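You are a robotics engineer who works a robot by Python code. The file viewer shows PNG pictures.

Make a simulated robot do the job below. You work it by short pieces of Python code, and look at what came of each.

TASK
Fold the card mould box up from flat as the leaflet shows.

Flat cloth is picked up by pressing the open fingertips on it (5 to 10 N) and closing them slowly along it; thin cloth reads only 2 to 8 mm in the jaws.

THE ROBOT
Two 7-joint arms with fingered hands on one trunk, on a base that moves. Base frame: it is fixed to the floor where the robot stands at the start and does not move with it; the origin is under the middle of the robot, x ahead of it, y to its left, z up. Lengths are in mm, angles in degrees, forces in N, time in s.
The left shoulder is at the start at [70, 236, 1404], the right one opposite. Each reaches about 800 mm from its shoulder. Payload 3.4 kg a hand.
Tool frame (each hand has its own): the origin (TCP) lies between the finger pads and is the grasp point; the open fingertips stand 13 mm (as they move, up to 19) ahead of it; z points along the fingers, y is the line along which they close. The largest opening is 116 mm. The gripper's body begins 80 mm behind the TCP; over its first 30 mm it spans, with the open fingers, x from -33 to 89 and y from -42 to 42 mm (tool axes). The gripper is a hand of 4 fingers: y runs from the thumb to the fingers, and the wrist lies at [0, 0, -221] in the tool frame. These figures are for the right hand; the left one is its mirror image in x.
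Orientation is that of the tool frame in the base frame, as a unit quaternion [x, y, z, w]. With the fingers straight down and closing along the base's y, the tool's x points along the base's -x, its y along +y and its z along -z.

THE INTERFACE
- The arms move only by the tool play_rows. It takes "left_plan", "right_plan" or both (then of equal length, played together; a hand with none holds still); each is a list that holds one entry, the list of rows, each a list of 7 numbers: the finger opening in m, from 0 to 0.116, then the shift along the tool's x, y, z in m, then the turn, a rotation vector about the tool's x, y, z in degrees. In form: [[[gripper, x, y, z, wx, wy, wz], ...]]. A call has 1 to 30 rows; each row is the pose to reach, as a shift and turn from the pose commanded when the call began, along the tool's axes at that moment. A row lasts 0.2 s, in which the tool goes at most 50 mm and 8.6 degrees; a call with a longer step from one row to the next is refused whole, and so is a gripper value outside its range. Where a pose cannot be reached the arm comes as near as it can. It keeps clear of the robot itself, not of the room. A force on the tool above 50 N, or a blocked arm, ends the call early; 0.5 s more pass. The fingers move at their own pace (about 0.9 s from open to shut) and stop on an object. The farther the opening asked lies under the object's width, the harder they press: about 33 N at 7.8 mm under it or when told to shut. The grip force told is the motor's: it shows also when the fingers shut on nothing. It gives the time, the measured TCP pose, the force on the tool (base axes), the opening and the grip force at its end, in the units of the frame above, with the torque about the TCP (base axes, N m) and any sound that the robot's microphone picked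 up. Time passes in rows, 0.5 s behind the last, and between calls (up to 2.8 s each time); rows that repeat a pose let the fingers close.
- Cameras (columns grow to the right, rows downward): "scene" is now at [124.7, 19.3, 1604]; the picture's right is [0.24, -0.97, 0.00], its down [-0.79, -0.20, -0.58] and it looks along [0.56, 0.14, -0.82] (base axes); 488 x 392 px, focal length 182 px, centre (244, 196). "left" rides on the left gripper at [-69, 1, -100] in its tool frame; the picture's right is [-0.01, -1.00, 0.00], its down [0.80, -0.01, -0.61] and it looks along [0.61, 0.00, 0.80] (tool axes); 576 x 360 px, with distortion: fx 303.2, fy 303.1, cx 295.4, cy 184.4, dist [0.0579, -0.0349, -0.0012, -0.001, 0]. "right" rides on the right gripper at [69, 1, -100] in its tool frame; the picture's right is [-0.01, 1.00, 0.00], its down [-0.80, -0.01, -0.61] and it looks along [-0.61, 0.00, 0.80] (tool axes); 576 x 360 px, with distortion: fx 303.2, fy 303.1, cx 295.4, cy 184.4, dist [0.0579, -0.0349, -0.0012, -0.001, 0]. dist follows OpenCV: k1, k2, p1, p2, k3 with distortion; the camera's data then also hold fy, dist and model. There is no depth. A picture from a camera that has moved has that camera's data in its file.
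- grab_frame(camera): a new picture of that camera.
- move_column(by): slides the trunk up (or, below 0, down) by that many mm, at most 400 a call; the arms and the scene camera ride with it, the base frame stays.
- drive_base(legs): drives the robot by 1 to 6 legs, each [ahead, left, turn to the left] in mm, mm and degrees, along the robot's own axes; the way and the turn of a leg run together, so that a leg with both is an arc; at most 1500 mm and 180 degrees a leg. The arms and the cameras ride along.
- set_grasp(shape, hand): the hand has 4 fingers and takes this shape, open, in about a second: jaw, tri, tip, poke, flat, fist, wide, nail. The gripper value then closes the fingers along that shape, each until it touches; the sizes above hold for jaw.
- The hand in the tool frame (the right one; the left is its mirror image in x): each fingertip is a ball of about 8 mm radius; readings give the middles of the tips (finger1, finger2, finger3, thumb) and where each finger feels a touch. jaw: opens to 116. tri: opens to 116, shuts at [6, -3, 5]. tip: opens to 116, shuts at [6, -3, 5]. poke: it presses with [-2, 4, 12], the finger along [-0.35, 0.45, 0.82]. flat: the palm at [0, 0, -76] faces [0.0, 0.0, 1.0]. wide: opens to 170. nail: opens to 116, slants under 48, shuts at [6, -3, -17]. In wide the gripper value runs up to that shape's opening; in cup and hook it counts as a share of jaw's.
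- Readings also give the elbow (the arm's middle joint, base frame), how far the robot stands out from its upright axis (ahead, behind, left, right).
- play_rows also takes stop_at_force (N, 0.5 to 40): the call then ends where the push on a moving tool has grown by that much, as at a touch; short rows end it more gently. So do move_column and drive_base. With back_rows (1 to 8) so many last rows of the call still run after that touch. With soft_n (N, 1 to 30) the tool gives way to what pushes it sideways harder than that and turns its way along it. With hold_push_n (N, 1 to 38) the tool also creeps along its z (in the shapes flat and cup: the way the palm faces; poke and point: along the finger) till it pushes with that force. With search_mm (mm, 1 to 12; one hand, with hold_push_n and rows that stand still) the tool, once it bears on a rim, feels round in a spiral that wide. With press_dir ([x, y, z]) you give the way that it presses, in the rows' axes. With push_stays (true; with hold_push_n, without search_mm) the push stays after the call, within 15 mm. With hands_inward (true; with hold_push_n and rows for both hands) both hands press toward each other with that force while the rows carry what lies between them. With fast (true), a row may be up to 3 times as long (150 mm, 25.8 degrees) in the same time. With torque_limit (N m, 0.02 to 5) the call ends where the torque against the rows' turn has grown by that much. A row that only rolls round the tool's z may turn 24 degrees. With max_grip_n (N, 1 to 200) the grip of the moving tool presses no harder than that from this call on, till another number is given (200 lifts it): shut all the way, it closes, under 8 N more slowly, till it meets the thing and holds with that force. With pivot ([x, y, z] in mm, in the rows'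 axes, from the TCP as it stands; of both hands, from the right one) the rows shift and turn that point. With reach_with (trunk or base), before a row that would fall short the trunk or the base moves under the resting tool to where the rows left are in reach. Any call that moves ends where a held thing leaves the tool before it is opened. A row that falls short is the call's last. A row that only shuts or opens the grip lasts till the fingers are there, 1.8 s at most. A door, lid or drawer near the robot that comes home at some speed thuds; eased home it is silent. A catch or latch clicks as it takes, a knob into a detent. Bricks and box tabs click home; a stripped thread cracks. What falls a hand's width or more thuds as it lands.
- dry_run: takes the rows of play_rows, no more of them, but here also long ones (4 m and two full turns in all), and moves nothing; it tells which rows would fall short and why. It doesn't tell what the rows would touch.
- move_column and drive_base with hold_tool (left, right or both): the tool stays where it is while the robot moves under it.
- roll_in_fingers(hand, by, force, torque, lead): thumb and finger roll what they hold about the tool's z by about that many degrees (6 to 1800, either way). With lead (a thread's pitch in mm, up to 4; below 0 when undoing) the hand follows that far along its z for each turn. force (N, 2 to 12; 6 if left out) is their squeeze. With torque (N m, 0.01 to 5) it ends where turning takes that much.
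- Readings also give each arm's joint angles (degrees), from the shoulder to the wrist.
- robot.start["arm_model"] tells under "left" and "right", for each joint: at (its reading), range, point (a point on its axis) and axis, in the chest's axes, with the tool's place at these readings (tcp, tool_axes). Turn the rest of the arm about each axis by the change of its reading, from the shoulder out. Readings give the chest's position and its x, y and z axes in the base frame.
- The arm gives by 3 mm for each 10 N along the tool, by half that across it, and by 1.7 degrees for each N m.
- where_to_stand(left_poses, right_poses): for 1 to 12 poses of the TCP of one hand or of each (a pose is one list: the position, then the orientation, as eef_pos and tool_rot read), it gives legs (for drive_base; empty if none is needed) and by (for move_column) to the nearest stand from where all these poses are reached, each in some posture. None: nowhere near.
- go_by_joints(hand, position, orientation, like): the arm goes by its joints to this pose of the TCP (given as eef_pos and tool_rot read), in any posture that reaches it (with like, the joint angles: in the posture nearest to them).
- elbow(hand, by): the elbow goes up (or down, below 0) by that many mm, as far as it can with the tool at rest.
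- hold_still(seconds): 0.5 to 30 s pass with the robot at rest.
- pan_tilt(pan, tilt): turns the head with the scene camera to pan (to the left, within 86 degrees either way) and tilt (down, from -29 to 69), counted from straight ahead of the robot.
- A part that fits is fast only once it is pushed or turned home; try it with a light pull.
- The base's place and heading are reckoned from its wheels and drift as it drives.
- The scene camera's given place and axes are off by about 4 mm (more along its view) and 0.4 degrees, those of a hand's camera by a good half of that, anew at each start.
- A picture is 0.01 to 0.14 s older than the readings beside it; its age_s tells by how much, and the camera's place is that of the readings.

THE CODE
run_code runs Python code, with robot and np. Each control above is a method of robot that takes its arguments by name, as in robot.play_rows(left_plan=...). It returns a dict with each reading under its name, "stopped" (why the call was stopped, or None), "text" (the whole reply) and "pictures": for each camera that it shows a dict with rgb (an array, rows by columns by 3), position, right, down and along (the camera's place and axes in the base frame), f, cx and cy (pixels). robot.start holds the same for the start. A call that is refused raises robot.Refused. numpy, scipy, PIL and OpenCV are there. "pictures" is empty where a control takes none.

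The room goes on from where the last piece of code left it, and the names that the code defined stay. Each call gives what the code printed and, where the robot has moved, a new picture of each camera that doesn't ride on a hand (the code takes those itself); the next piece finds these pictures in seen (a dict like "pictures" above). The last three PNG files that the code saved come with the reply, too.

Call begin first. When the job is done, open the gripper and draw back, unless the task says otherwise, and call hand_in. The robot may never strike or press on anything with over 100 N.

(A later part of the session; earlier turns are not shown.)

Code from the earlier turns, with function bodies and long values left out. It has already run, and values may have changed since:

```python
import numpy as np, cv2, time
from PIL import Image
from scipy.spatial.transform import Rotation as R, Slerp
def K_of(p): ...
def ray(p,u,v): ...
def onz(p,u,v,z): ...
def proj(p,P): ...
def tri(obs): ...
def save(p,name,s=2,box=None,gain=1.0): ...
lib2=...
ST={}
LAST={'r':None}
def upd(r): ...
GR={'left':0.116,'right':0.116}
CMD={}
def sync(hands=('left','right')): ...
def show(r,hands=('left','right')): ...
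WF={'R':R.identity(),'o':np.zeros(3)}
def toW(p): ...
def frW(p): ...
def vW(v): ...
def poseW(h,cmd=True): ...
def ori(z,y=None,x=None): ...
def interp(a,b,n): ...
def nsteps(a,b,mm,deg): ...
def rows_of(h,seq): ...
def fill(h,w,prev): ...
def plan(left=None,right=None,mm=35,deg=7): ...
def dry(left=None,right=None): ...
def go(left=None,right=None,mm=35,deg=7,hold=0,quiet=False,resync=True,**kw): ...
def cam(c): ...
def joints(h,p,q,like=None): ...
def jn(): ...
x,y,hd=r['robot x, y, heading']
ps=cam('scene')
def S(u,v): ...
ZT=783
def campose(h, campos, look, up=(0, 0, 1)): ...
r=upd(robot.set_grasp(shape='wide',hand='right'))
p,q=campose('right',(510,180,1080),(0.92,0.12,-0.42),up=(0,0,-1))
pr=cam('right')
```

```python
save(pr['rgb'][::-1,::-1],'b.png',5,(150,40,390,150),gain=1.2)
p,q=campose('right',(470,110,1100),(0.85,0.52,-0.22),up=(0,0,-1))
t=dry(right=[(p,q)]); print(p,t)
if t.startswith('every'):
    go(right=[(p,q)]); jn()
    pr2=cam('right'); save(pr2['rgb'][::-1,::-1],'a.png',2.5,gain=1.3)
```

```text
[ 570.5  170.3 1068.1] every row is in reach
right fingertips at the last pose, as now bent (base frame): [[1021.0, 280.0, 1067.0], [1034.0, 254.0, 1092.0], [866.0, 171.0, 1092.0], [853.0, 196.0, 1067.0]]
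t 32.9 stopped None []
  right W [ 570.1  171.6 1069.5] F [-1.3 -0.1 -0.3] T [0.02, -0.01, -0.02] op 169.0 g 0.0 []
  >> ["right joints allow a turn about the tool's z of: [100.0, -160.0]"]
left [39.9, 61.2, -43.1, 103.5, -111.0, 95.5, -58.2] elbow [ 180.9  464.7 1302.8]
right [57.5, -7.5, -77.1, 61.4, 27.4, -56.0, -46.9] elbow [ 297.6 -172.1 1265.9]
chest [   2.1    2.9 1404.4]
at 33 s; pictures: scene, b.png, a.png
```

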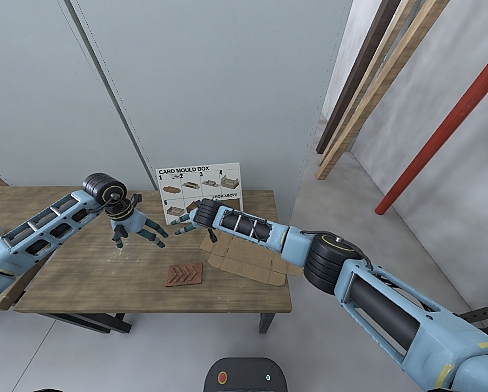

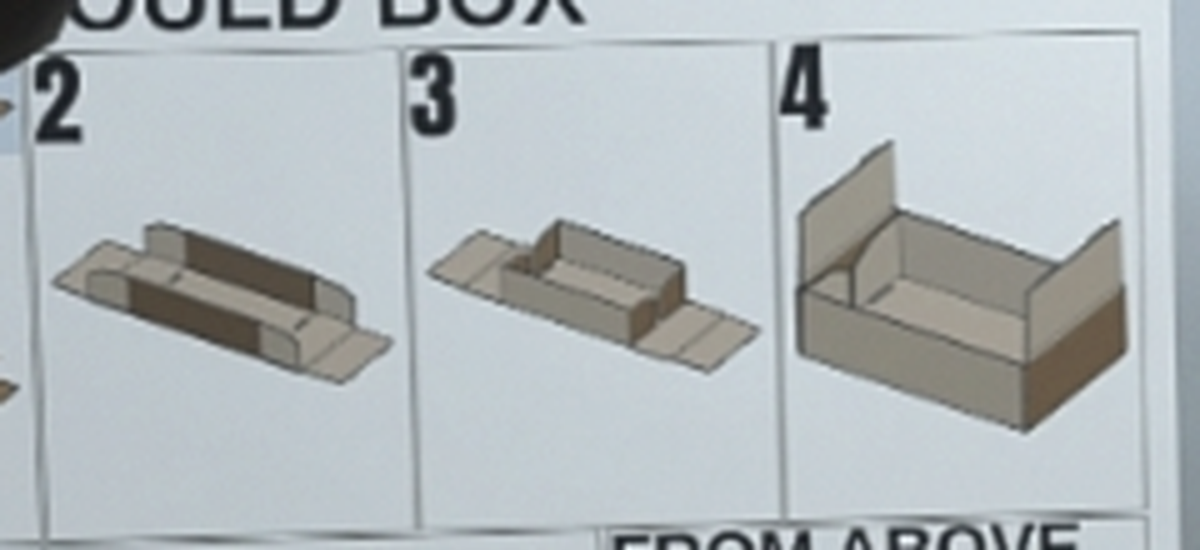

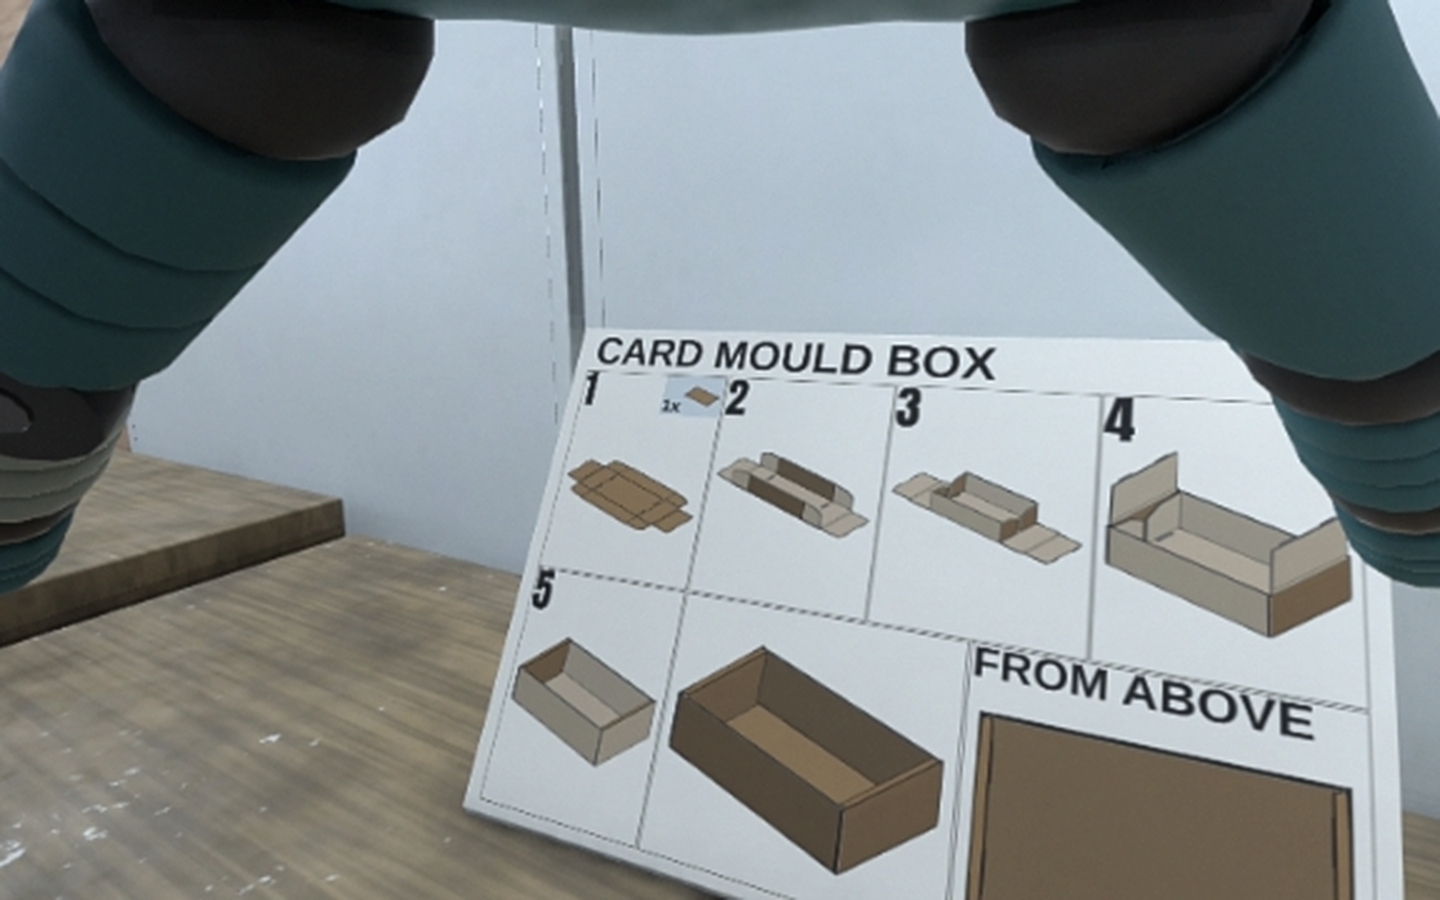

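```python
def gochk(left=None,right=None,**kw):
    t=dry(left,right)
    if not t.startswith('every'):
        print('NOT MOVED:',t); return None
    return go(left,right,**kw)
def rect(p,z,x0,x1,y0,y1,s=2.0):
    # top view: image up = +x, image left = +y
    xs=np.arange(x1,x0,-1/s); ys=np.arange(y1,y0,-1/s)
    X,Y=np.meshgrid(xs,ys,indexing='ij')
    uv=proj(p,np.c_[X.ravel(),Y.ravel(),np.full(X.size,z)]).astype(np.float32)
    return cv2.remap(p['rgb'],uv[:,0].reshape(X.shape),uv[:,1].reshape(X.shape),cv2.INTER_CUBIC)
V=[]
for cp,lk in [((400,60,1080),(0.45,0.1,-1)),((380,-140,1080),(0.4,0.0,-1))]:
    p,q=campose('right',cp,lk,up=(-1,0,0))
    if gochk(right=[(p,q)]):
        V.append(cam('right'))
for i,v in enumerate(V): save(v['rgb'][::-1,::-1],f'v{i}.png',2,gain=1.2)
jn()
```

```text
t 35.2 stopped None []
  right W [443.3  69.3 966.2] F [ 0.  -0.5  0.1] T [0.0, -0.01, 0.01] op 169.0 g 0.0 []
  >> ["right joints allow a turn about the tool's z of: [210.0, -130.0]"]
t 37.2 stopped None []
  right W [ 421.7 -141.1  966.7] F [ 0.3 -0.3  0. ] T [-0.06, -0.03, -0.01] op 169.0 g 0.1 []
  >> ["right joints allow a turn about the tool's z of: [250.0, -130.0]"]
left [39.9, 61.3, -43.0, 103.4, -110.9, 95.4, -58.3] elbow [ 180.9  464.7 1302.8]
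right [42.9, 27.5, -62.6, 81.2, 60.6, -96.1, -44.9] elbow [ 252.6 -339.4 1228.6]
chest [   2.2    3.3 1404.1]
at 37 s; pictures: scene, v0.png, v1.png
```

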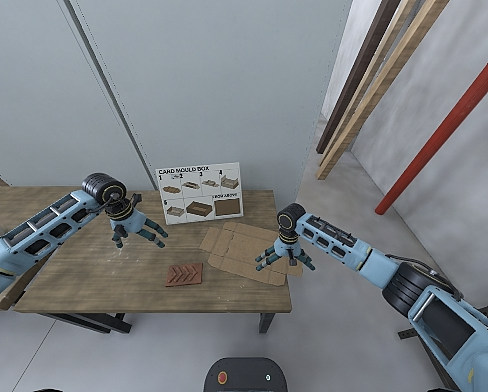

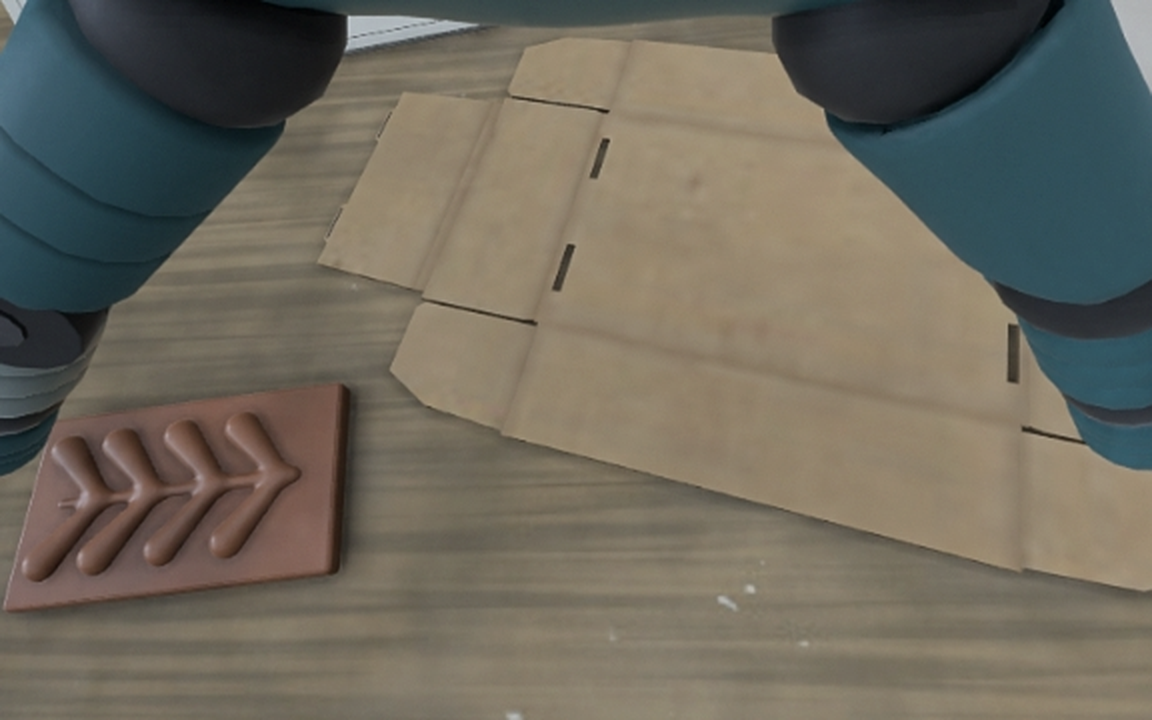

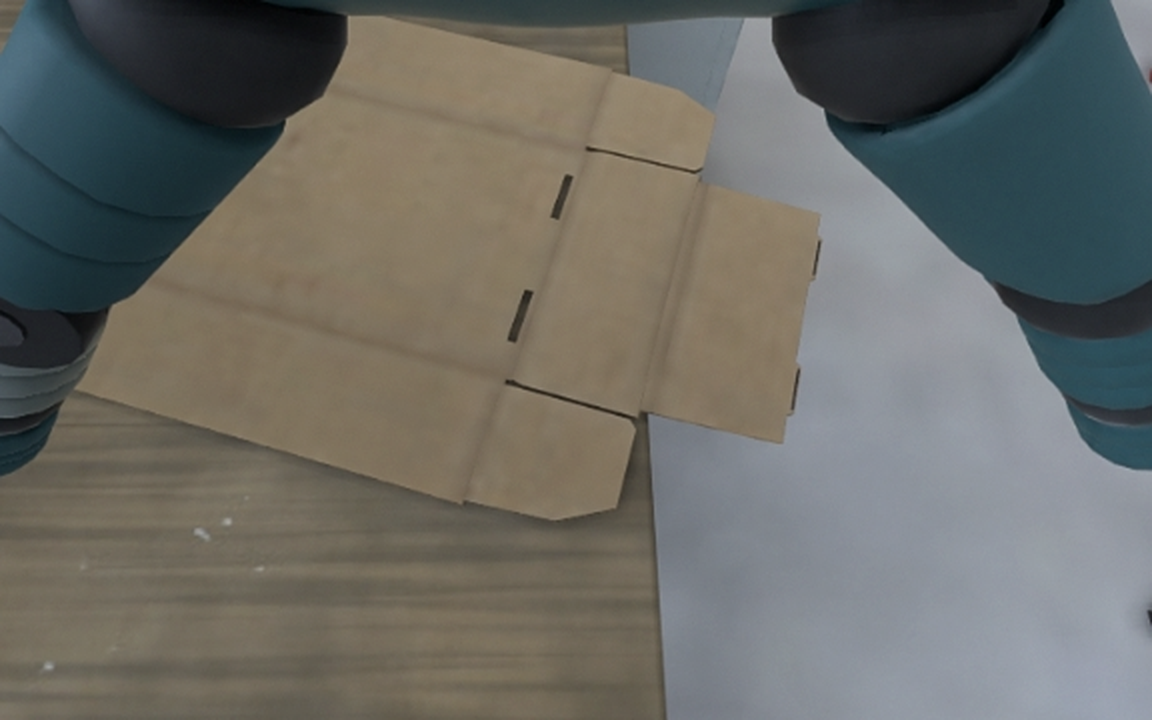

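```python
def F(p,U,Vv,s=2): return (p,575-((U+0.5)/s-0.5),359-((Vv+0.5)/s-0.5))
print('base near right',tri([F(V[0],1023,429),F(V[1],506,382)]))
print('side near right',tri([F(V[0],1022,571),F(V[1],463,503)]))
print('slot near right',tri([F(V[0],1013,382),F(V[1],513,341)]))
print('speck',tri([F(V[0],728,602),F(V[1],202,535)]))
print('speck',tri([F(V[0],750,590),F(V[1],227,522)]))
print('base far left',tri([F(V[0],608,111),F(pr,904,758,2.5)]))
print('side far left',tri([F(V[0],633,40),F(pr,922,662,2.5)]))
print('flap far left',tri([F(V[0],404,92),F(pr,630,684,2.5)]))
print('ear far left',tri([F(V[0],526,46),F(pr,789,648,2.5)]))
print('ear far left',tri([F(V[0],509,90),F(pr,766,705,2.5)]))
print('slot',tri([F(V[0],606,139),F(pr,906,801,2.5)]))
```

```text
base near right (array([ 475.9, -114. ,  802.5]), [0.2415596125109184, 0.2005080281678167])
side near right (array([418.8, -96.5, 802.4]), [0.03961679584768626, 0.019139235469416243])
slot near right (array([ 497.7, -116.8,  801.8]), [0.23467598491453015, 0.20134042735824942])
speck (array([407.3,  17.3, 799.2]), [0.5414446475556637, 0.4754095059333683])
speck (array([412.2,   7.8, 798.9]), [0.021680668836903914, 0.0599829396573823])
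base far left (array([683.5,  55.2, 798.8]), [0.5731514984908134, 0.591794176488244])
side far left (array([744.4,  37.1, 795.8]), [0.28324603211597793, 0.257379008314073])
flap far left (array([716.8, 186.8, 795.6]), [0.28957961988539194, 0.30789486052440973])
ear far left (array([743.7, 106.3, 799.7]), [0.45875130103622297, 0.4270936091751731])
ear far left (array([708.6, 117.3, 797.4]), [0.03796659366021982, 0.03766760585982077])
slot (array([663.3,  57.1, 797.4]), [0.7018525683491615, 0.7632438222422105])
at 37 s; pictures: none, as the robot has not moved
```

```python
def grid(im,x0,x1,y0,y1,s,step=50):
    im=im.copy()
    for x in range(int(np.ceil(x0/step))*step,x1,step):
        r_=int((x1-x)*s); cv2.line(im,(0,r_),(12,r_),(255,255,0),1); cv2.putText(im,str(x),(14,r_+4),0,0.4,(255,255,0),1)
        for y in range(int(np.ceil(y0/step))*step,y1,step):
            cv2.circle(im,(int((y1-y)*s),r_),1,(255,0,0),-1)
    for y in range(int(np.ceil(y0/step))*step,y1,step):
        c=int((y1-y)*s); cv2.line(im,(c,0),(c,12),(255,255,0),1); cv2.putText(im,str(y),(c-12,24),0,0.4,(255,255,0),1)
    return im
B=(380,780,-300,360)
for i in range(2):
    im=rect(V[i],801,*B,s=2); Image.fromarray(grid(np.clip(im*1.25,0,255).astype(np.uint8),*B,2)).save(f'v{i}.png')
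```

```text
at 37 s; pictures: v0.png, v1.png
```

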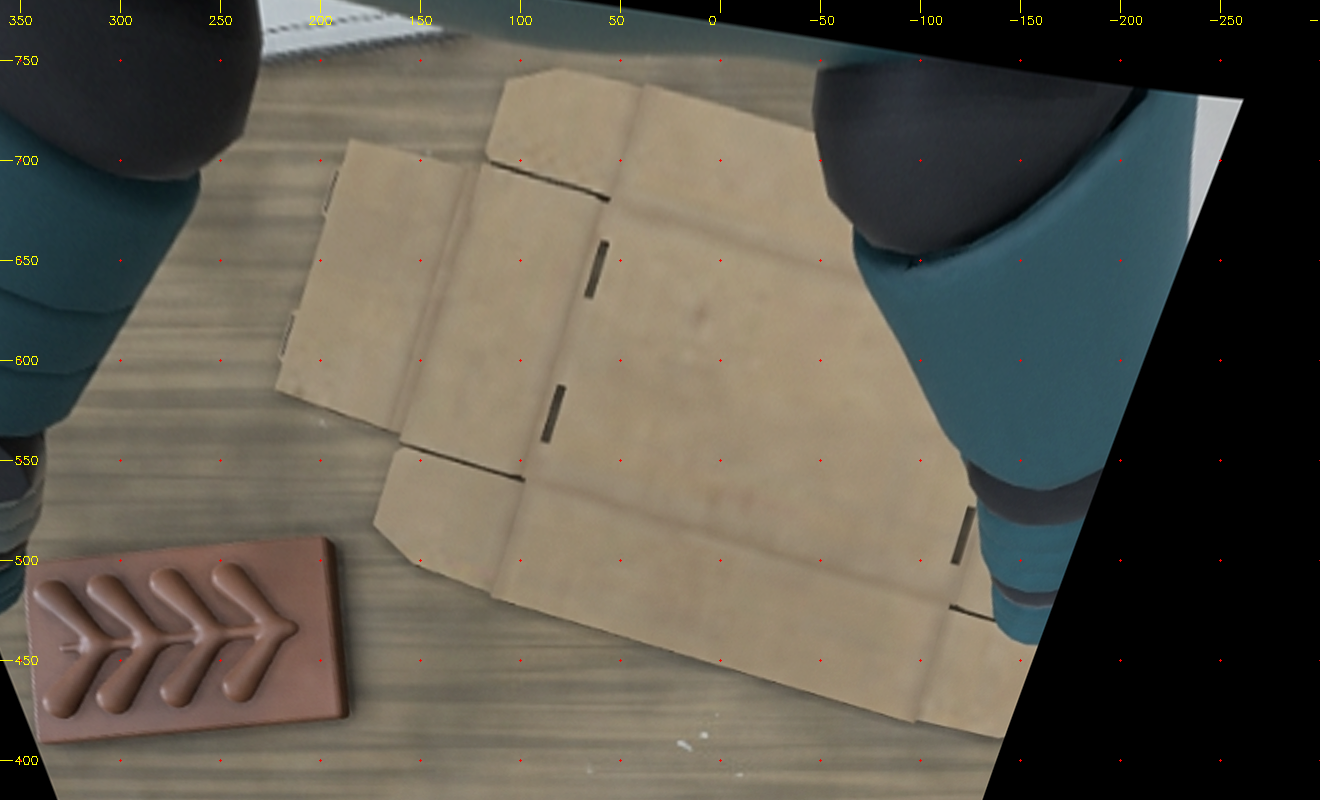

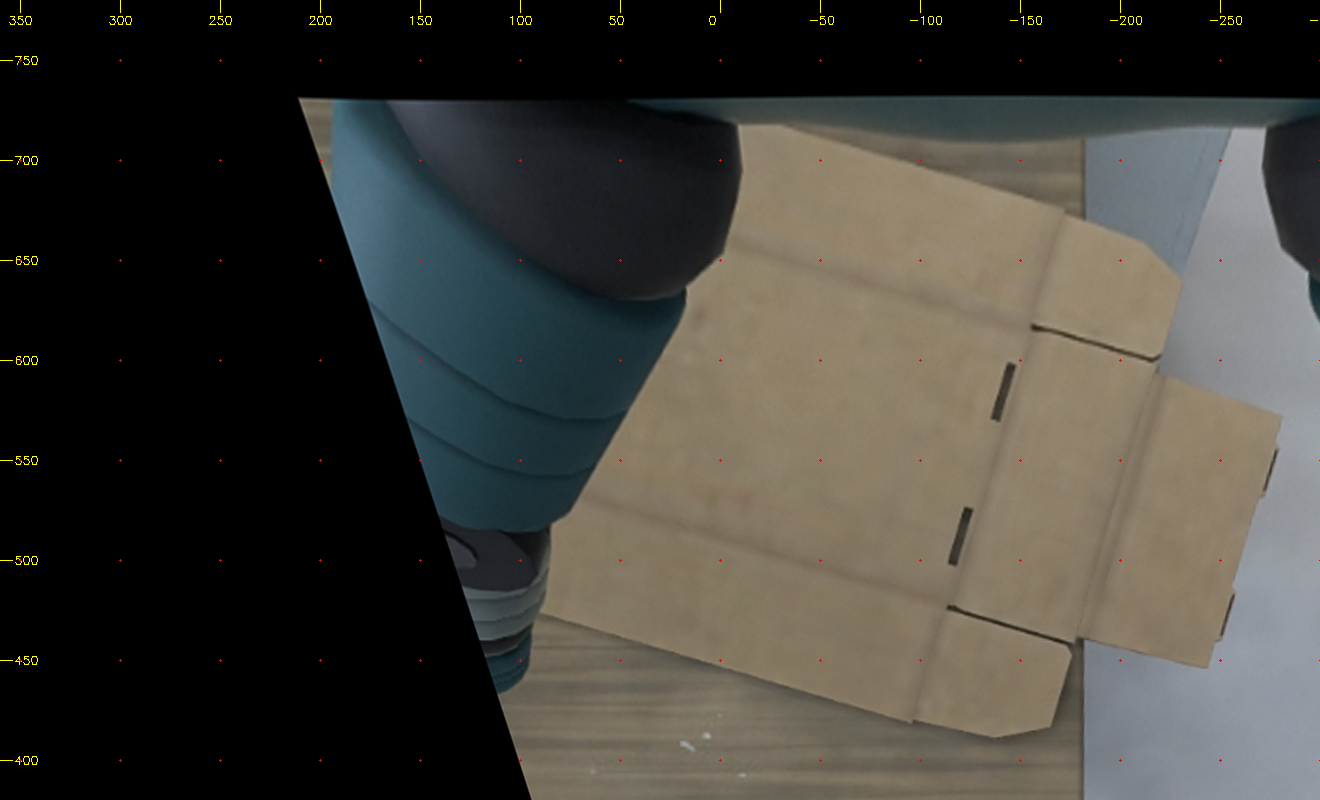

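```python
p,q=poseW('right'); pL,qL=poseW('left')
gochk(right=[(p+[0,-100,130],q)],left=[(pL+[0,0,50],qL)])
r=upd(robot.move_column(by=-160)); sync(); show(r); jn()
p,q=campose('right',(500,-470,835),(0.2,1,-0.08),up=(0,0,-1))
print(p)
if gochk(right=[(p+[0,0,100],q),(p,q)]):
    low=cam('right'); save(low['rgb'][::-1,::-1],'a.png',2.5,gain=1.2); jn()
```

```text
t 39.5 stopped None []
  left W [ 453.6  331.  1149.8] F [ 0.3 -0.1 -0.3] T [-0.0, 0.03, 0.02] op 115.7 g 0.1 []
  right W [ 421.4 -239.  1095.1] F [ 0.3 -0.4 -0.1] T [-0.01, 0.01, -0.02] op 169.0 g 0.0 []
  >> ["left joints allow a turn about the tool's z of: [110.0, -230.0]", "right joints allow a turn about the tool's z of: [220.0, -120.0]"]
t 42.0 stopped None []
  left W [455.5 331.3 989.4] F [-0.7 -0.7 -0.2] T [0.01, 0.01, 0.0] op 115.7 g 0.1 []
  right W [ 422.  -238.1  937.1] F [ 0.2 -0.3  0.2] T [0.0, -0.01, -0.01] op 169.0 g 0.0 []
left [44.8, 62.0, -40.4, 105.7, -107.0, 102.3, -57.0] elbow [ 184.4  472.4 1154.6]
right [54.1, 48.9, -60.0, 98.6, 78.4, -105.9, -45.7] elbow [ 235.8 -425.8 1137.8]
chest [   2.6    0.8 1242.1]
[ 524.6 -352.   819.7]
NOT MOVED: right hand would fall short: row 1, 2 (row 1: joint 7 at its end (1 is at the shoulder); short by 10.0 mm and 7.0 degrees; another posture of the arm reaches the last pose; with reach_with the robot looks for a place from which the rows are in reach)
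right fingertips at the last pose, as now bent (base frame): [[434.0, 406.0, 813.0], [459.0, 399.0, 842.0], [405.0, 219.0, 842.0], [381.0, 226.0, 813.0]]
at 42 s; pictures: scene
```

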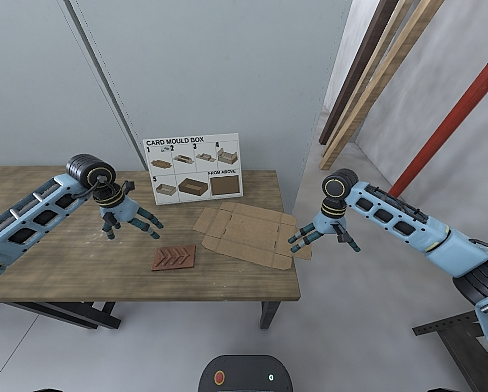

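```python
lib3 = r'''
from scipy.optimize import least_squares
AM=robot.start['arm_model']
def chestW():
    r=LAST['r']; A=np.array(r['chest axes'],float).T
    return toW(r['chest position']), WF['R'].inv().as_matrix()@A
def fk(h,j,chest=None,allpts=False):
    m=AM[h]; Rm=np.eye(3); t=np.zeros(3); pts=[]
    for i in range(7):
        a=np.array(m['axis'][i]); a=a/np.linalg.norm(a); c=np.array(m['point'][i])
        pts.append(Rm@c+t)
        Ri=R.from_rotvec(a*np.radians(j[i]-m['at'][i])).as_matrix()
        t=t+Rm@(c-Ri@c); Rm=Rm@Ri
    p=Rm@np.array(m['tcp'])+t; Q=Rm@np.array(m['tool_axes']).T
    cp,cA=chest or chestW()
    out=(cp+cA@p,R.from_matrix(cA@Q))
    return out+(np.array([cp+cA@x for x in pts]),) if allpts else out
def ik(h,p,q,j0=None,chest=None,w=0.02):
    chest=chest or chestW()
    rg=np.array(AM[h]['range']); j0=np.clip(np.array(LAST['r'][h+'_joint angles'] if j0 is None else j0,float),rg[:,0]+3.1,rg[:,1]-3.1)
    def f(j):
        pp,qq=fk(h,j,chest)
        return np.r_[pp-p,np.degrees((q.inv()*qq).as_rotvec())*3,w*(j-j0)]
    s=least_squares(f,j0,bounds=(rg[:,0]+3,rg[:,1]-3))
    return s.x,np.linalg.norm(s.fun[:6])
'''
open('lib3.py','w').write(lib3); exec(lib3)
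for h in ('left','right'):
    pp,qq,pts=fk(h,LAST['r'][h+'_joint angles'],allpts=True); print(pp,poseW(h,False)[0],np.degrees((qq.inv()*poseW(h,False)[1]).magnitude())); print(pts)
for cp,lk in [((500,-470,835),(0.2,1,-0.08)),((330,-400,835),(0.7,1,-0.08)),((290,-250,835),(1,0.7,-0.08))]:
    p,q=campose('right',cp,lk,up=(0,0,-1))
    print(p,ik('right',p,q),dry(right=[(p+[0,0,100],q),(p,q)]))
```

```text
[452.5 328.6 990.7] [455.5 331.3 989.4] 0.2991546015636908
[[  69.5  168.6 1242.3]
 [  69.5  235.5 1242.3]
 [  96.7  308.  1215. ]
 [ 187.1  468.3 1155. ]
 [ 283.   438.6 1167.8]
 [ 452.   328.8 1212.1]
 [ 452.1  328.8 1157.1]]
[ 420.5 -240.9  937. ] [ 422.  -238.1  937.1] 0.29480945235607914
[[  69.4 -169.7 1242.1]
 [  69.4 -236.6 1242. ]
 [ 113.  -298.5 1210.4]
 [ 238.4 -426.4 1137. ]
 [ 328.2 -379.8 1133.9]
 [ 479.6 -240.4 1150.4]
 [ 464.9 -240.5 1097.4]]
[ 524.6 -352.   819.7] (array([  24.5,   46.8,  -24.3,   65.3,   90. ,  -71.8, -169. ]), np.float64(50.46626845602467)) right hand would fall short: row 1, 2 (row 1: joint 7 at its end (1 is at the shoulder); short by 10.0 mm and 7.0 degrees; another posture of the arm reaches the last pose; with reach_with the robot looks for a place from which the rows are in reach)
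right fingertips at the last pose, as now bent (base frame): [[434.0, 406.0, 813.0], [459.0, 399.0, 842.0], [405.0, 219.0, 842.0], [381.0, 226.0, 813.0]]
[ 400.  -301.7  821.2] (array([ -23.3,   35.9,   12.2,  100.3,   85.1,  -61.4, -164.4]), np.float64(0.0372112231484295)) right hand would fall short: row 2 (row 2: joint 3, 7 at its end (1 is at the shoulder); short by 77.0 mm and 0.0 degrees; another posture of the arm reaches the last pose; with reach_with the robot looks for a place from which the rows are in reach)
right fingertips at the last pose, as now bent (base frame): [[534.0, 516.0, 815.0], [553.0, 500.0, 843.0], [432.0, 356.0, 843.0], [413.0, 372.0, 815.0]]
[ 389.5 -181.6  821.2] (array([ -7.6,  65.6, -43.8, 121.4,   3.1, -22.4, -46.3]), np.float64(0.05387002624458645)) every row is in reach
right fingertips at the last pose, as now bent (base frame): [[681.0, 495.0, 815.0], [694.0, 474.0, 843.0], [531.0, 380.0, 843.0], [518.0, 402.0, 815.0]]
at 42 s; pictures: scene
```

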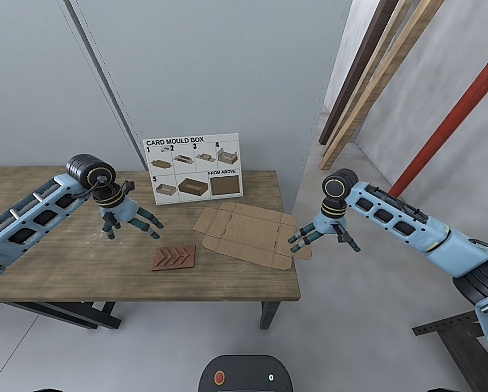

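```python
p,q=campose('right',(300,-260,848),(1,0.7,-0.08),up=(0,0,-1))
if gochk(right=[(p+[0,0,90],q),(p,q)]):
    low=cam('right'); save(low['rgb'][::-1,::-1],'a.png',2.5,gain=1.2); jn()
```

```text
t 46.0 stopped None []
  right W [ 400.4 -191.5  832.4] F [-0.  -0.6  0.1] T [0.02, 0.0, 0.01] op 169.0 g 0.1 []
  >> ["right joints allow a turn about the tool's z of: [320.0, -190.0]"]
left [44.8, 61.9, -40.5, 105.5, -107.1, 102.3, -57.1] elbow [ 184.4  472.4 1154.6]
right [11.5, 72.7, -63.0, 121.5, -5.3, -21.0, -29.2] elbow [ 101.4 -486.4 1143. ]
chest [   1.4    1.6 1244.2]
at 46 s; pictures: scene, a.png
```

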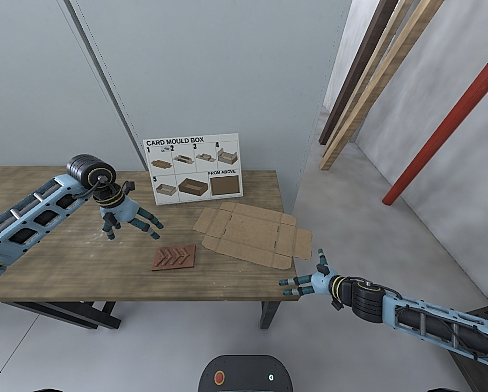

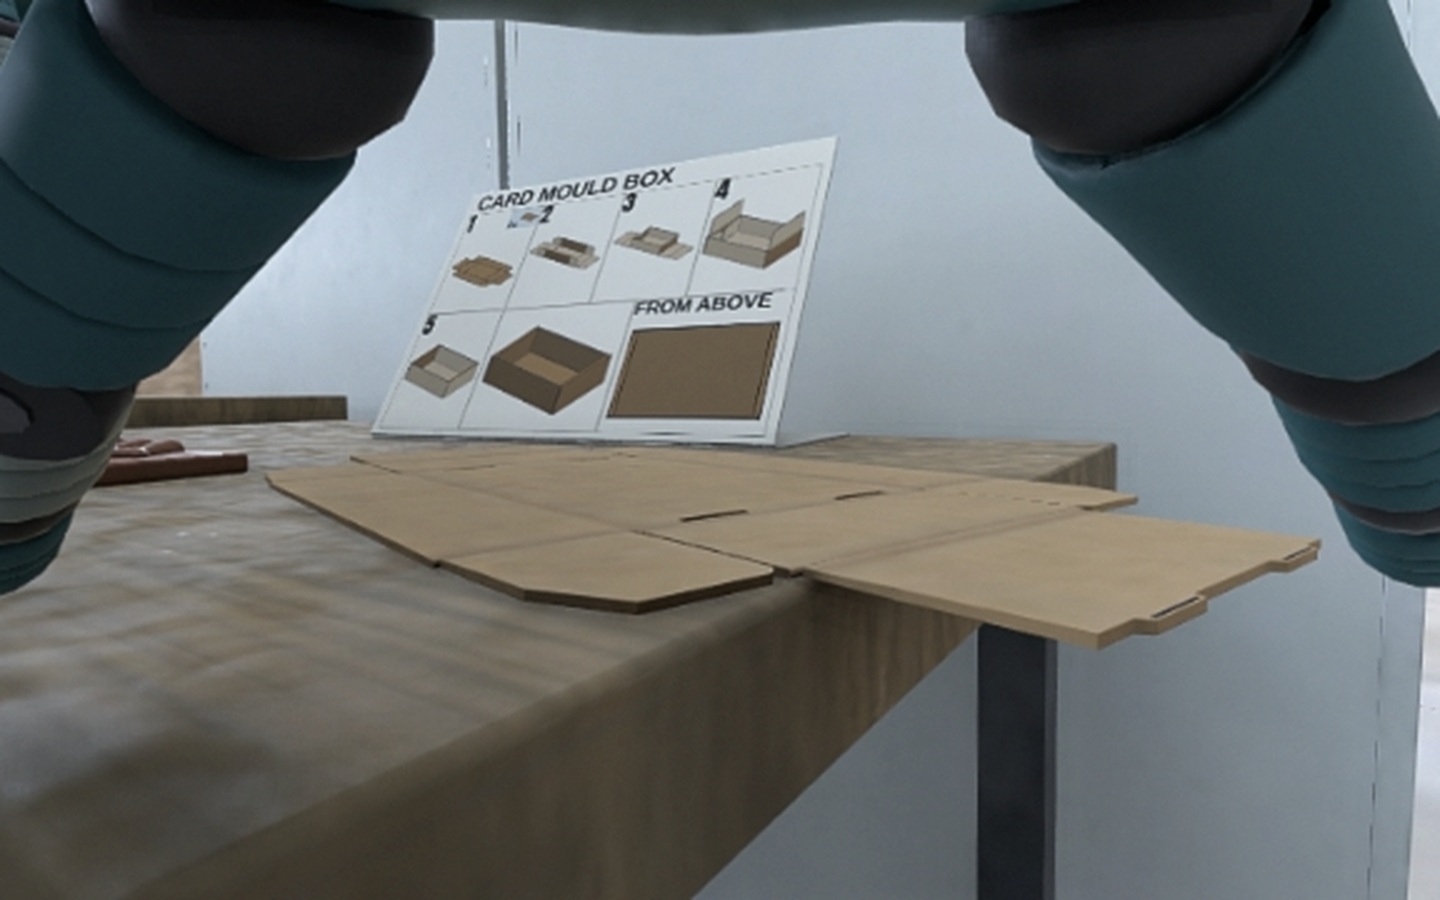

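```python
DN=ori((0,0,-1),y=(0,1,0))
p,q=poseW('right')
gochk(right=[(p+[0,-20,100],q),((450,-200,960),DN)])
pl_,ql_=campose('left',(450,110,1010),(0,-1,0.0),up=(0,0,-1))
print(pl_, ik('left',pl_,ql_))
gochk(left=[(pl_,ql_)]); jn()
ims=[]
for sh,g in [('jaw',0.116),('jaw',0.0),('poke',None),('flat',None),('tip',0.0),('nail',0.03)]:
    r=upd(robot.set_grasp(shape=sh,hand='right')); GR['right']=0.116
    if g is not None: r=go(right=[(None,None,g)],hold=4,quiet=True)
    print(sh,g,r['right_fingertips'],r['right_opening'])
    ims.append(cam('left')['rgb'][::-1,::-1][:,130:430])
save(np.vstack([np.hstack(ims[:3]),np.hstack(ims[3:])]),'a.png',1.7,gain=1.2)
```

```text
t 49.0 stopped None []
  right W [ 451.5 -201.3  961. ] F [-0.7  0.2 -0.1] T [0.01, -0.01, 0.03] op 169.0 g 0.2 []
  >> ["right joints allow a turn about the tool's z of: [220.0, -130.0]"]
[ 451.   -11.4 1004.2] (array([  30.6,   24.4,  -33.8,  103.5, -102.1,   77. ,   44. ]), np.float64(0.01947757163587707))
  !! off left 3.9 0.4
t 52.9 stopped None []
  left W [ 447.3  -12.1 1005.3] F [ 0.2 -0.2  0. ] T [-0.03, 0.01, -0.01] op 115.7 g 0.1 []
  >> ["left joints allow a turn about the tool's z of: [210.0, -130.0]"]
left [38.3, 33.2, -45.1, 105.1, -94.4, 67.3, 46.7] elbow [ 232.7  370.4 1068. ]
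right [51.1, 46.4, -53.9, 108.6, 66.8, -102.8, -38.9] elbow [ 241.  -416.  1130.5]
chest [   1.6    0.9 1243.3]
  >> ["right joints allow a turn about the tool's z of: [220.0, -130.0]"]
jaw 0.116 [[19.3, 66.5, 4.5], [-19.3, 66.8, 4.9], [-19.0, -66.5, 4.4], [18.4, -66.6, 3.9]] 116.0
  >> ["right joints allow a turn about the tool's z of: [220.0, -130.0]"]
jaw 0.0 [[19.2, 5.7, 5.9], [-19.4, 5.3, 3.7], [-18.6, -5.1, 4.5], [19.0, -1.9, 3.1]] 0.0
poke None [[18.9, 11.4, -18.9], [-18.8, 11.6, -18.8], [-19.1, -11.8, -17.3], [3.2, 4.2, 6.0]] 0.0
flat None [[18.7, 16.3, 14.1], [-19.3, 11.3, 13.0], [-19.4, -10.8, 13.1], [9.1, 17.3, 1.8]] 0.0
  >> ["right joints allow a turn about the tool's z of: [220.0, -130.0]"]
tip 0.0 [[19.0, 7.4, 5.1], [-19.7, 3.9, 3.0], [-19.4, -5.3, 3.4], [18.7, -2.7, 2.5]] 0.1
  >> ["right joints allow a turn about the tool's z of: [220.0, -130.0]"]
nail 0.03 [[19.0, 22.3, -18.5], [-19.2, 23.5, -17.7], [-18.8, -21.9, -16.5], [18.4, -23.2, -17.3]] 30.3
at 74 s; pictures: scene, a.png
```

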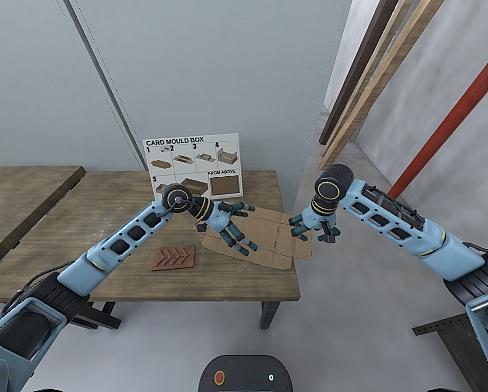

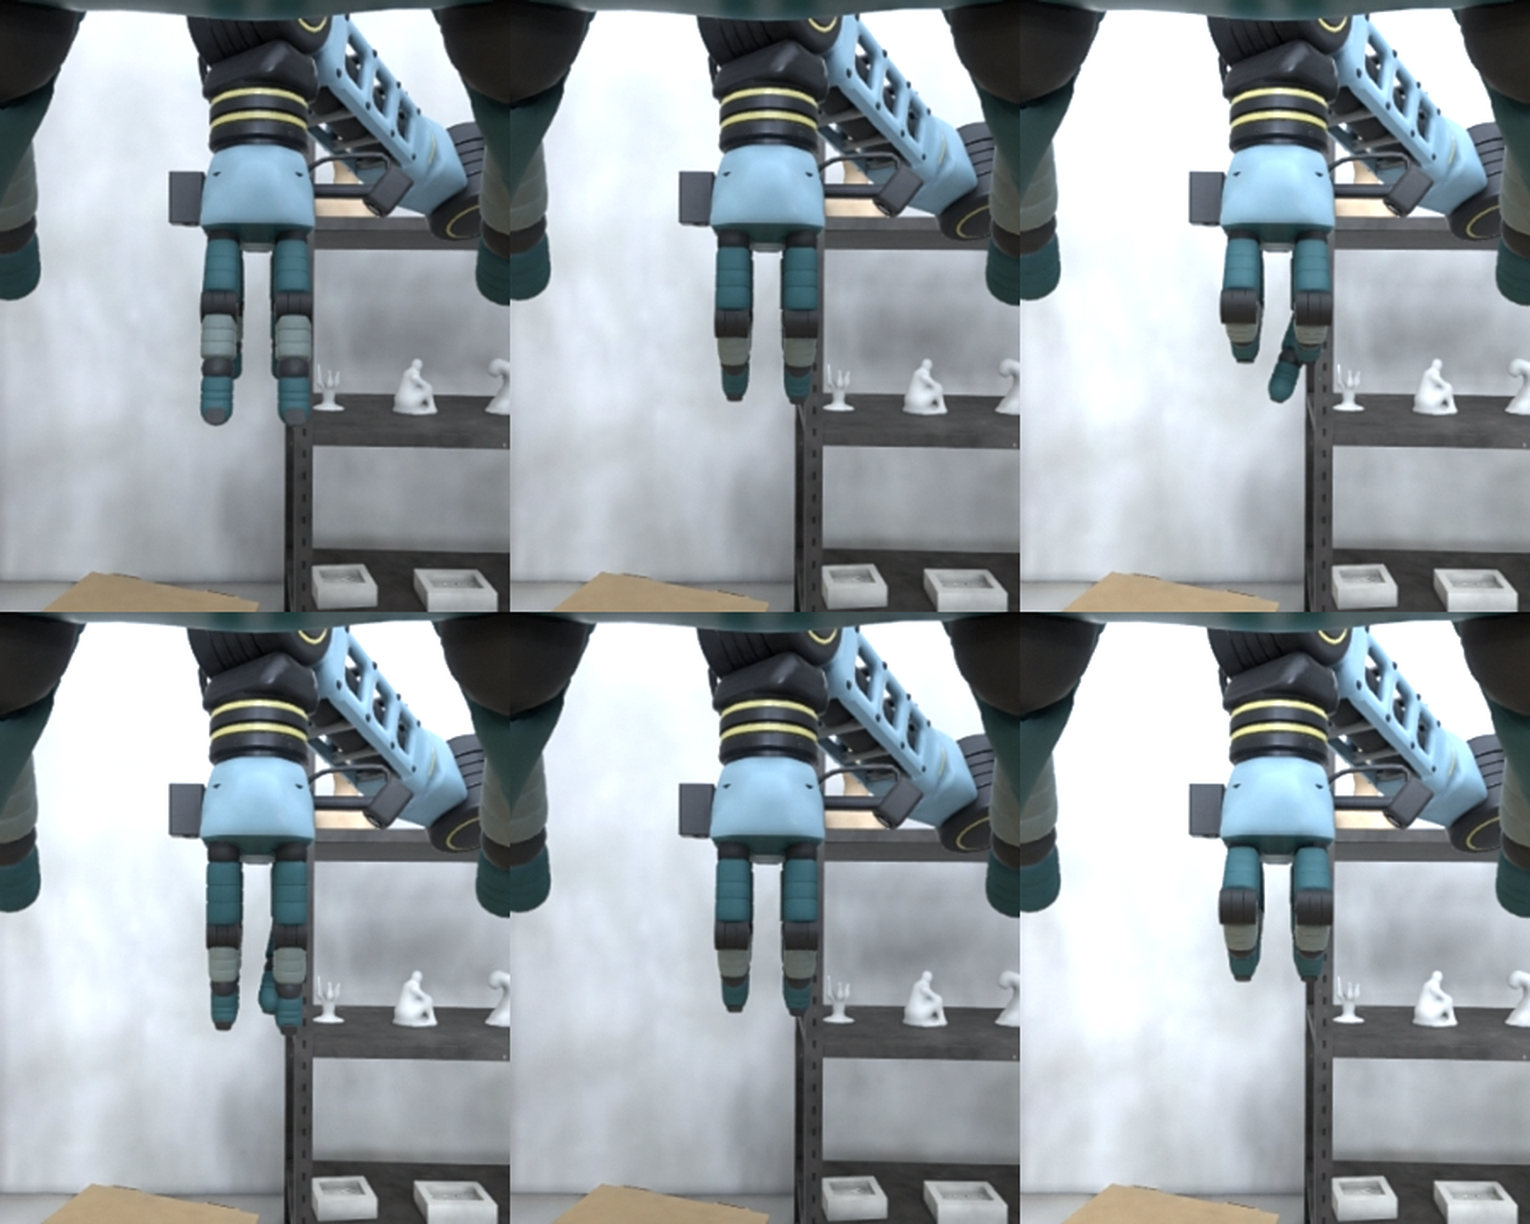

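```python
qq=ori((0,0,-1),y=(-1,0,0))
gochk(right=[(None,qq)]); jn()
ims=[]; SH={}
for sh,g in [('nail',0.03),('nail',0.005),('jaw',0.116),('jaw',0.05),('jaw',0.004),('poke',None),('flat',None),('wide',0.17)]:
    if LAST['r']['right_shape']!=sh:
        r=upd(robot.set_grasp(shape=sh,hand='right')); GR['right']=0.116
    if g is not None: r=go(right=[(None,None,g)],hold=4,quiet=True)
    print(sh,g,r['right_fingertips'],r['right_opening'])
    c=cam('left'); SH[(sh,g)]=(c,poseW('right',False))
    # rectify in the tool yz-plane at x=-19
    p0,q0=poseW('right',False)
    ys,zs=np.meshgrid(np.arange(-110,110,0.6),np.arange(-130,30,0.6))
    uv=proj(c,p0+q0.apply(np.c_[np.full(ys.size,-19.),ys.ravel(),zs.ravel()])).astype(np.float32)
    im=cv2.remap(c['rgb'],uv[:,0].reshape(ys.shape),uv[:,1].reshape(ys.shape),cv2.INTER_CUBIC)
    for yy in range(-100,101,20):
        for zz in range(-120,21,20): cv2.circle(im,(int((yy+110)/0.6),int((zz+130)/0.6)),1 if (yy or zz) else 3,(255,0,0),-1)
    ims.append(im)
save(np.vstack([np.hstack(ims[:4]),np.hstack(ims[4:])]),'a.png',1.15,gain=1.2)
```

```text
t 76.7 stopped None []
  right W [ 448.7 -201.9  961.5] F [0.2 0.2 0.3] T [-0.05, 0.01, -0.02] op 30.3 g 0.1 []
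  >> ["right joints allow a turn about the tool's z of: [310.0, -40.0]"]
left [38.2, 33.3, -45.1, 105.0, -94.4, 67.3, 46.5] elbow [ 232.7  370.4 1068. ]
right [57.8, 49.4, -62.6, 108.5, 71.3, -97.9, -127.1] elbow [ 241.5 -426.2 1151.1]
chest [   1.7    1.3 1243.7]
  >> ["right joints allow a turn about the tool's z of: [310.0, -40.0]"]
nail 0.03 [[19.0, 22.3, -18.5], [-19.2, 23.5, -17.7], [-18.8, -21.9, -16.5], [18.4, -23.2, -17.3]] 30.3
  >> ["right joints allow a turn about the tool's z of: [310.0, -40.0]"]
nail 0.005 [[18.7, 12.2, -16.5], [-18.5, 11.1, -17.4], [-19.2, -10.8, -17.2], [19.0, -9.3, -17.0]] 4.8
  >> ["right joints allow a turn about the tool's z of: [310.0, -40.0]"]
jaw 0.116 [[18.8, 65.9, 5.2], [-19.0, 66.2, 4.9], [-19.0, -66.0, 5.0], [19.4, -66.6, 4.2]] 115.3
  >> ["right joints allow a turn about the tool's z of: [310.0, -40.0]"]
jaw 0.05 [[19.3, 32.9, 4.7], [-18.6, 32.6, 3.8], [-19.7, -32.5, 5.0], [19.2, -32.7, 4.6]] 50.5
  >> ["right joints allow a turn about the tool's z of: [310.0, -40.0]"]
jaw 0.004 [[18.6, 10.2, 4.3], [-19.1, 10.0, 4.5], [-19.4, -10.9, 5.0], [19.7, -10.0, 4.8]] 3.9
poke None [[19.1, 13.1, -16.9], [-19.0, 12.4, -20.0], [-19.0, -10.9, -19.6], [1.8, 1.8, 5.9]] 0.0
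flat None [[19.5, 20.0, 14.3], [-18.8, 10.1, 13.1], [-19.4, -12.1, 12.6], [8.8, 18.7, 2.1]] 0.0
  >> ["right joints allow a turn about the tool's z of: [310.0, -40.0]"]
wide 0.17 [[19.1, 94.2, -13.2], [-18.7, 94.0, -12.7], [-19.1, -90.3, -11.0], [19.2, -93.6, -12.9]] 168.8
at 91 s; pictures: scene, a.png
```

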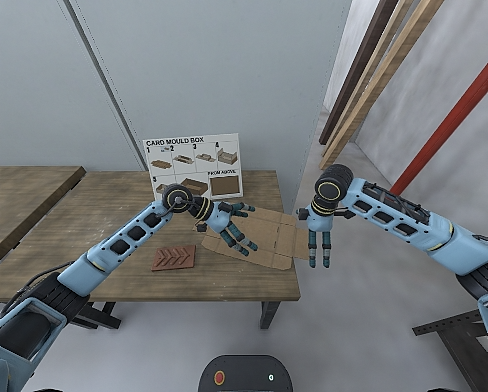

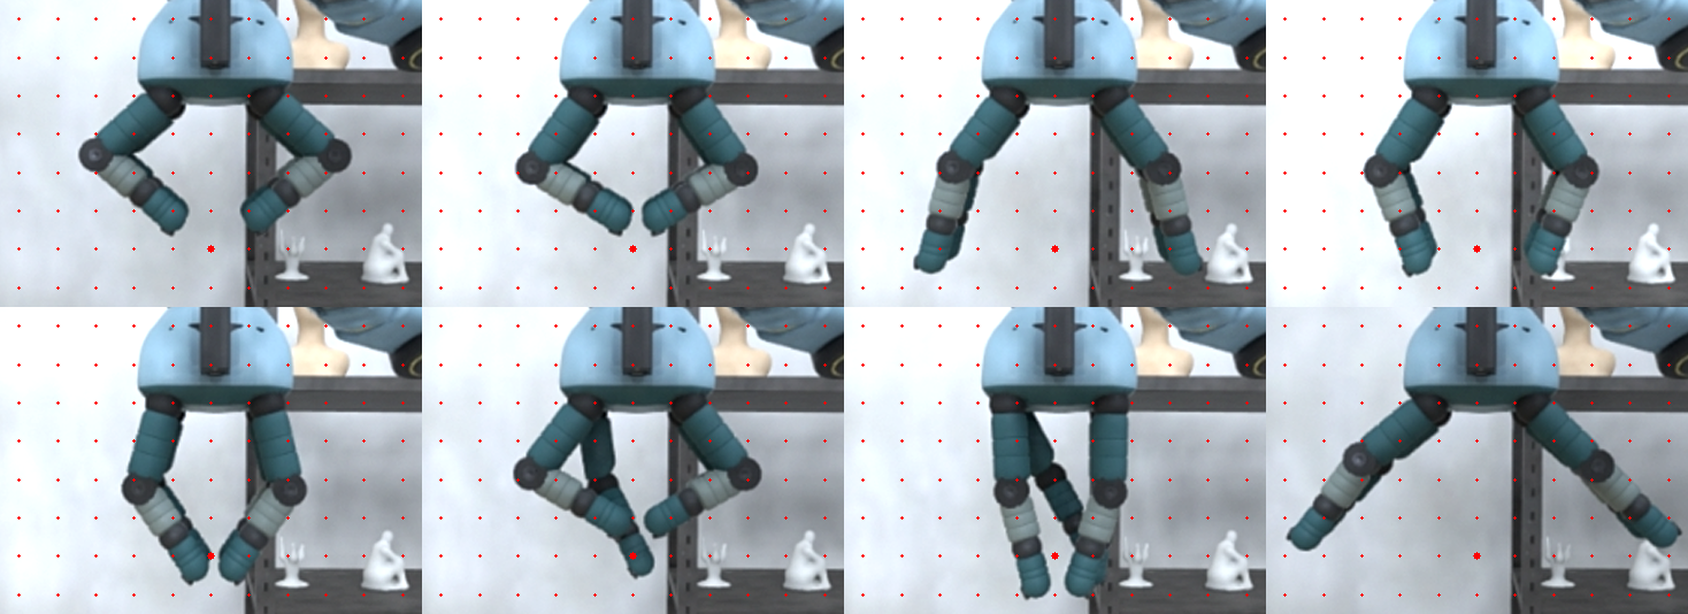

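```python
import builtins
_src=open('lib2.py').read()
_src=_src.replace("'chest','head pan'))]","'chest','head pan')) and 'joints allow' not in l]")
open('lib2.py','w').write(_src)
exec(_src[_src.index('def go('):_src.index('def cam(')])
def Rz(a): return R.from_euler('z',a,degrees=True)
def outline():
    h=[(110,134),(152,130),(175,112),(175,73),(180,65),(243,65),(243,-65),(180,-65),(175,-73),(175,-112),(152,-130),(110,-134)]
    return np.array(h+[(-a,-b) for a,b in h],float)
def place(c,a,P=None):
    P=outline() if P is None else np.array(P,float)
    return Rz(a).apply(np.c_[P,np.zeros(len(P))])[:,:2]+c
tile=np.array([(512,194),(421,186),(408,340),(499,348)],np.float32)
leaf=np.array([(732,427),(788,6),(900,20),(850,440)],np.float32)
def clear(c,a,poly):
    P=place(np.array(c),a); Q=np.vstack([P[i]+(P[(i+1)%len(P)]-P[i])*t for i in range(len(P)) for t in np.linspace(0,1,20)])
    return min(-cv2.pointPolygonTest(poly,(float(x),float(y)),True) for x,y in Q)
path=[((578.5,-29.3),73.3),((540,-60),68),((470,-65),45),((440,-50),15),((395,-40),0)]
for (c0,a0),(c1,a1) in zip(path,path[1:]):
    print([ (round(clear(np.array(c0)*(1-t)+np.array(c1)*t,a0*(1-t)+a1*t,tile)),round(clear(np.array(c0)*(1-t)+np.array(c1)*t,a0*(1-t)+a1*t,leaf))) for t in (0,.25,.5,.75,1)])
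r=upd(robot.set_grasp(shape='jaw',hand='right')); GR['right']=0.116
pl_,ql_=campose('left',(430,330,1060),(0,-1,-0.7),up=(0,0,-1))
gochk(left=[(pl_,ql_)])
r=upd(robot.move_column(by=-40)); sync()
q0=Rz(-16.7)*DN
gochk(right=[((500,-120,930),DN,0.09),((558,-43,850),q0,0.09)]); jn()
pr=cam('right'); pl=cam('left'); save(pr['rgb'][::-1,::-1],'a.png',1.5); save(pl['rgb'][::-1,::-1],'b.png',1.5)
```

```text
[(25, 31), (30, 40), (36, 49), (42, 58), (49, 66)]
[(49, 66), (47, 78), (48, 81), (51, 85), (56, 92)]
[(56, 92), (59, 88), (64, 89), (74, 95), (85, 108)]
[(85, 108), (88, 120), (91, 131), (93, 138), (92, 146)]
  !! off left 3.9 0.4
t 94.9 stopped None []
  left W [433.9 236.2 986.8] F [ 0.3  1.  -0.4] T [-0.03, -0.0, 0.0] op 115.7 g 0.2 []
  !! off right 3.5 0.6
t 100.4 stopped None []
  right W [557.8 -44.3 846.7] F [-0.1 -0.  -1.2] T [0.0, 0.0, -0.01] op 90.1 g 0.1 []
left [40.8, 61.4, -40.4, 111.7, -94.6, 90.0, 40.1] elbow [ 185.4  468.3 1108.1]
right [60.7, 4.4, -61.9, 54.4, 51.5, -91.3, -31.6] elbow [ 318.8 -231.  1082.4]
chest [   1.4    2.4 1203.2]
at 100 s; pictures: scene, a.png, b.png
```

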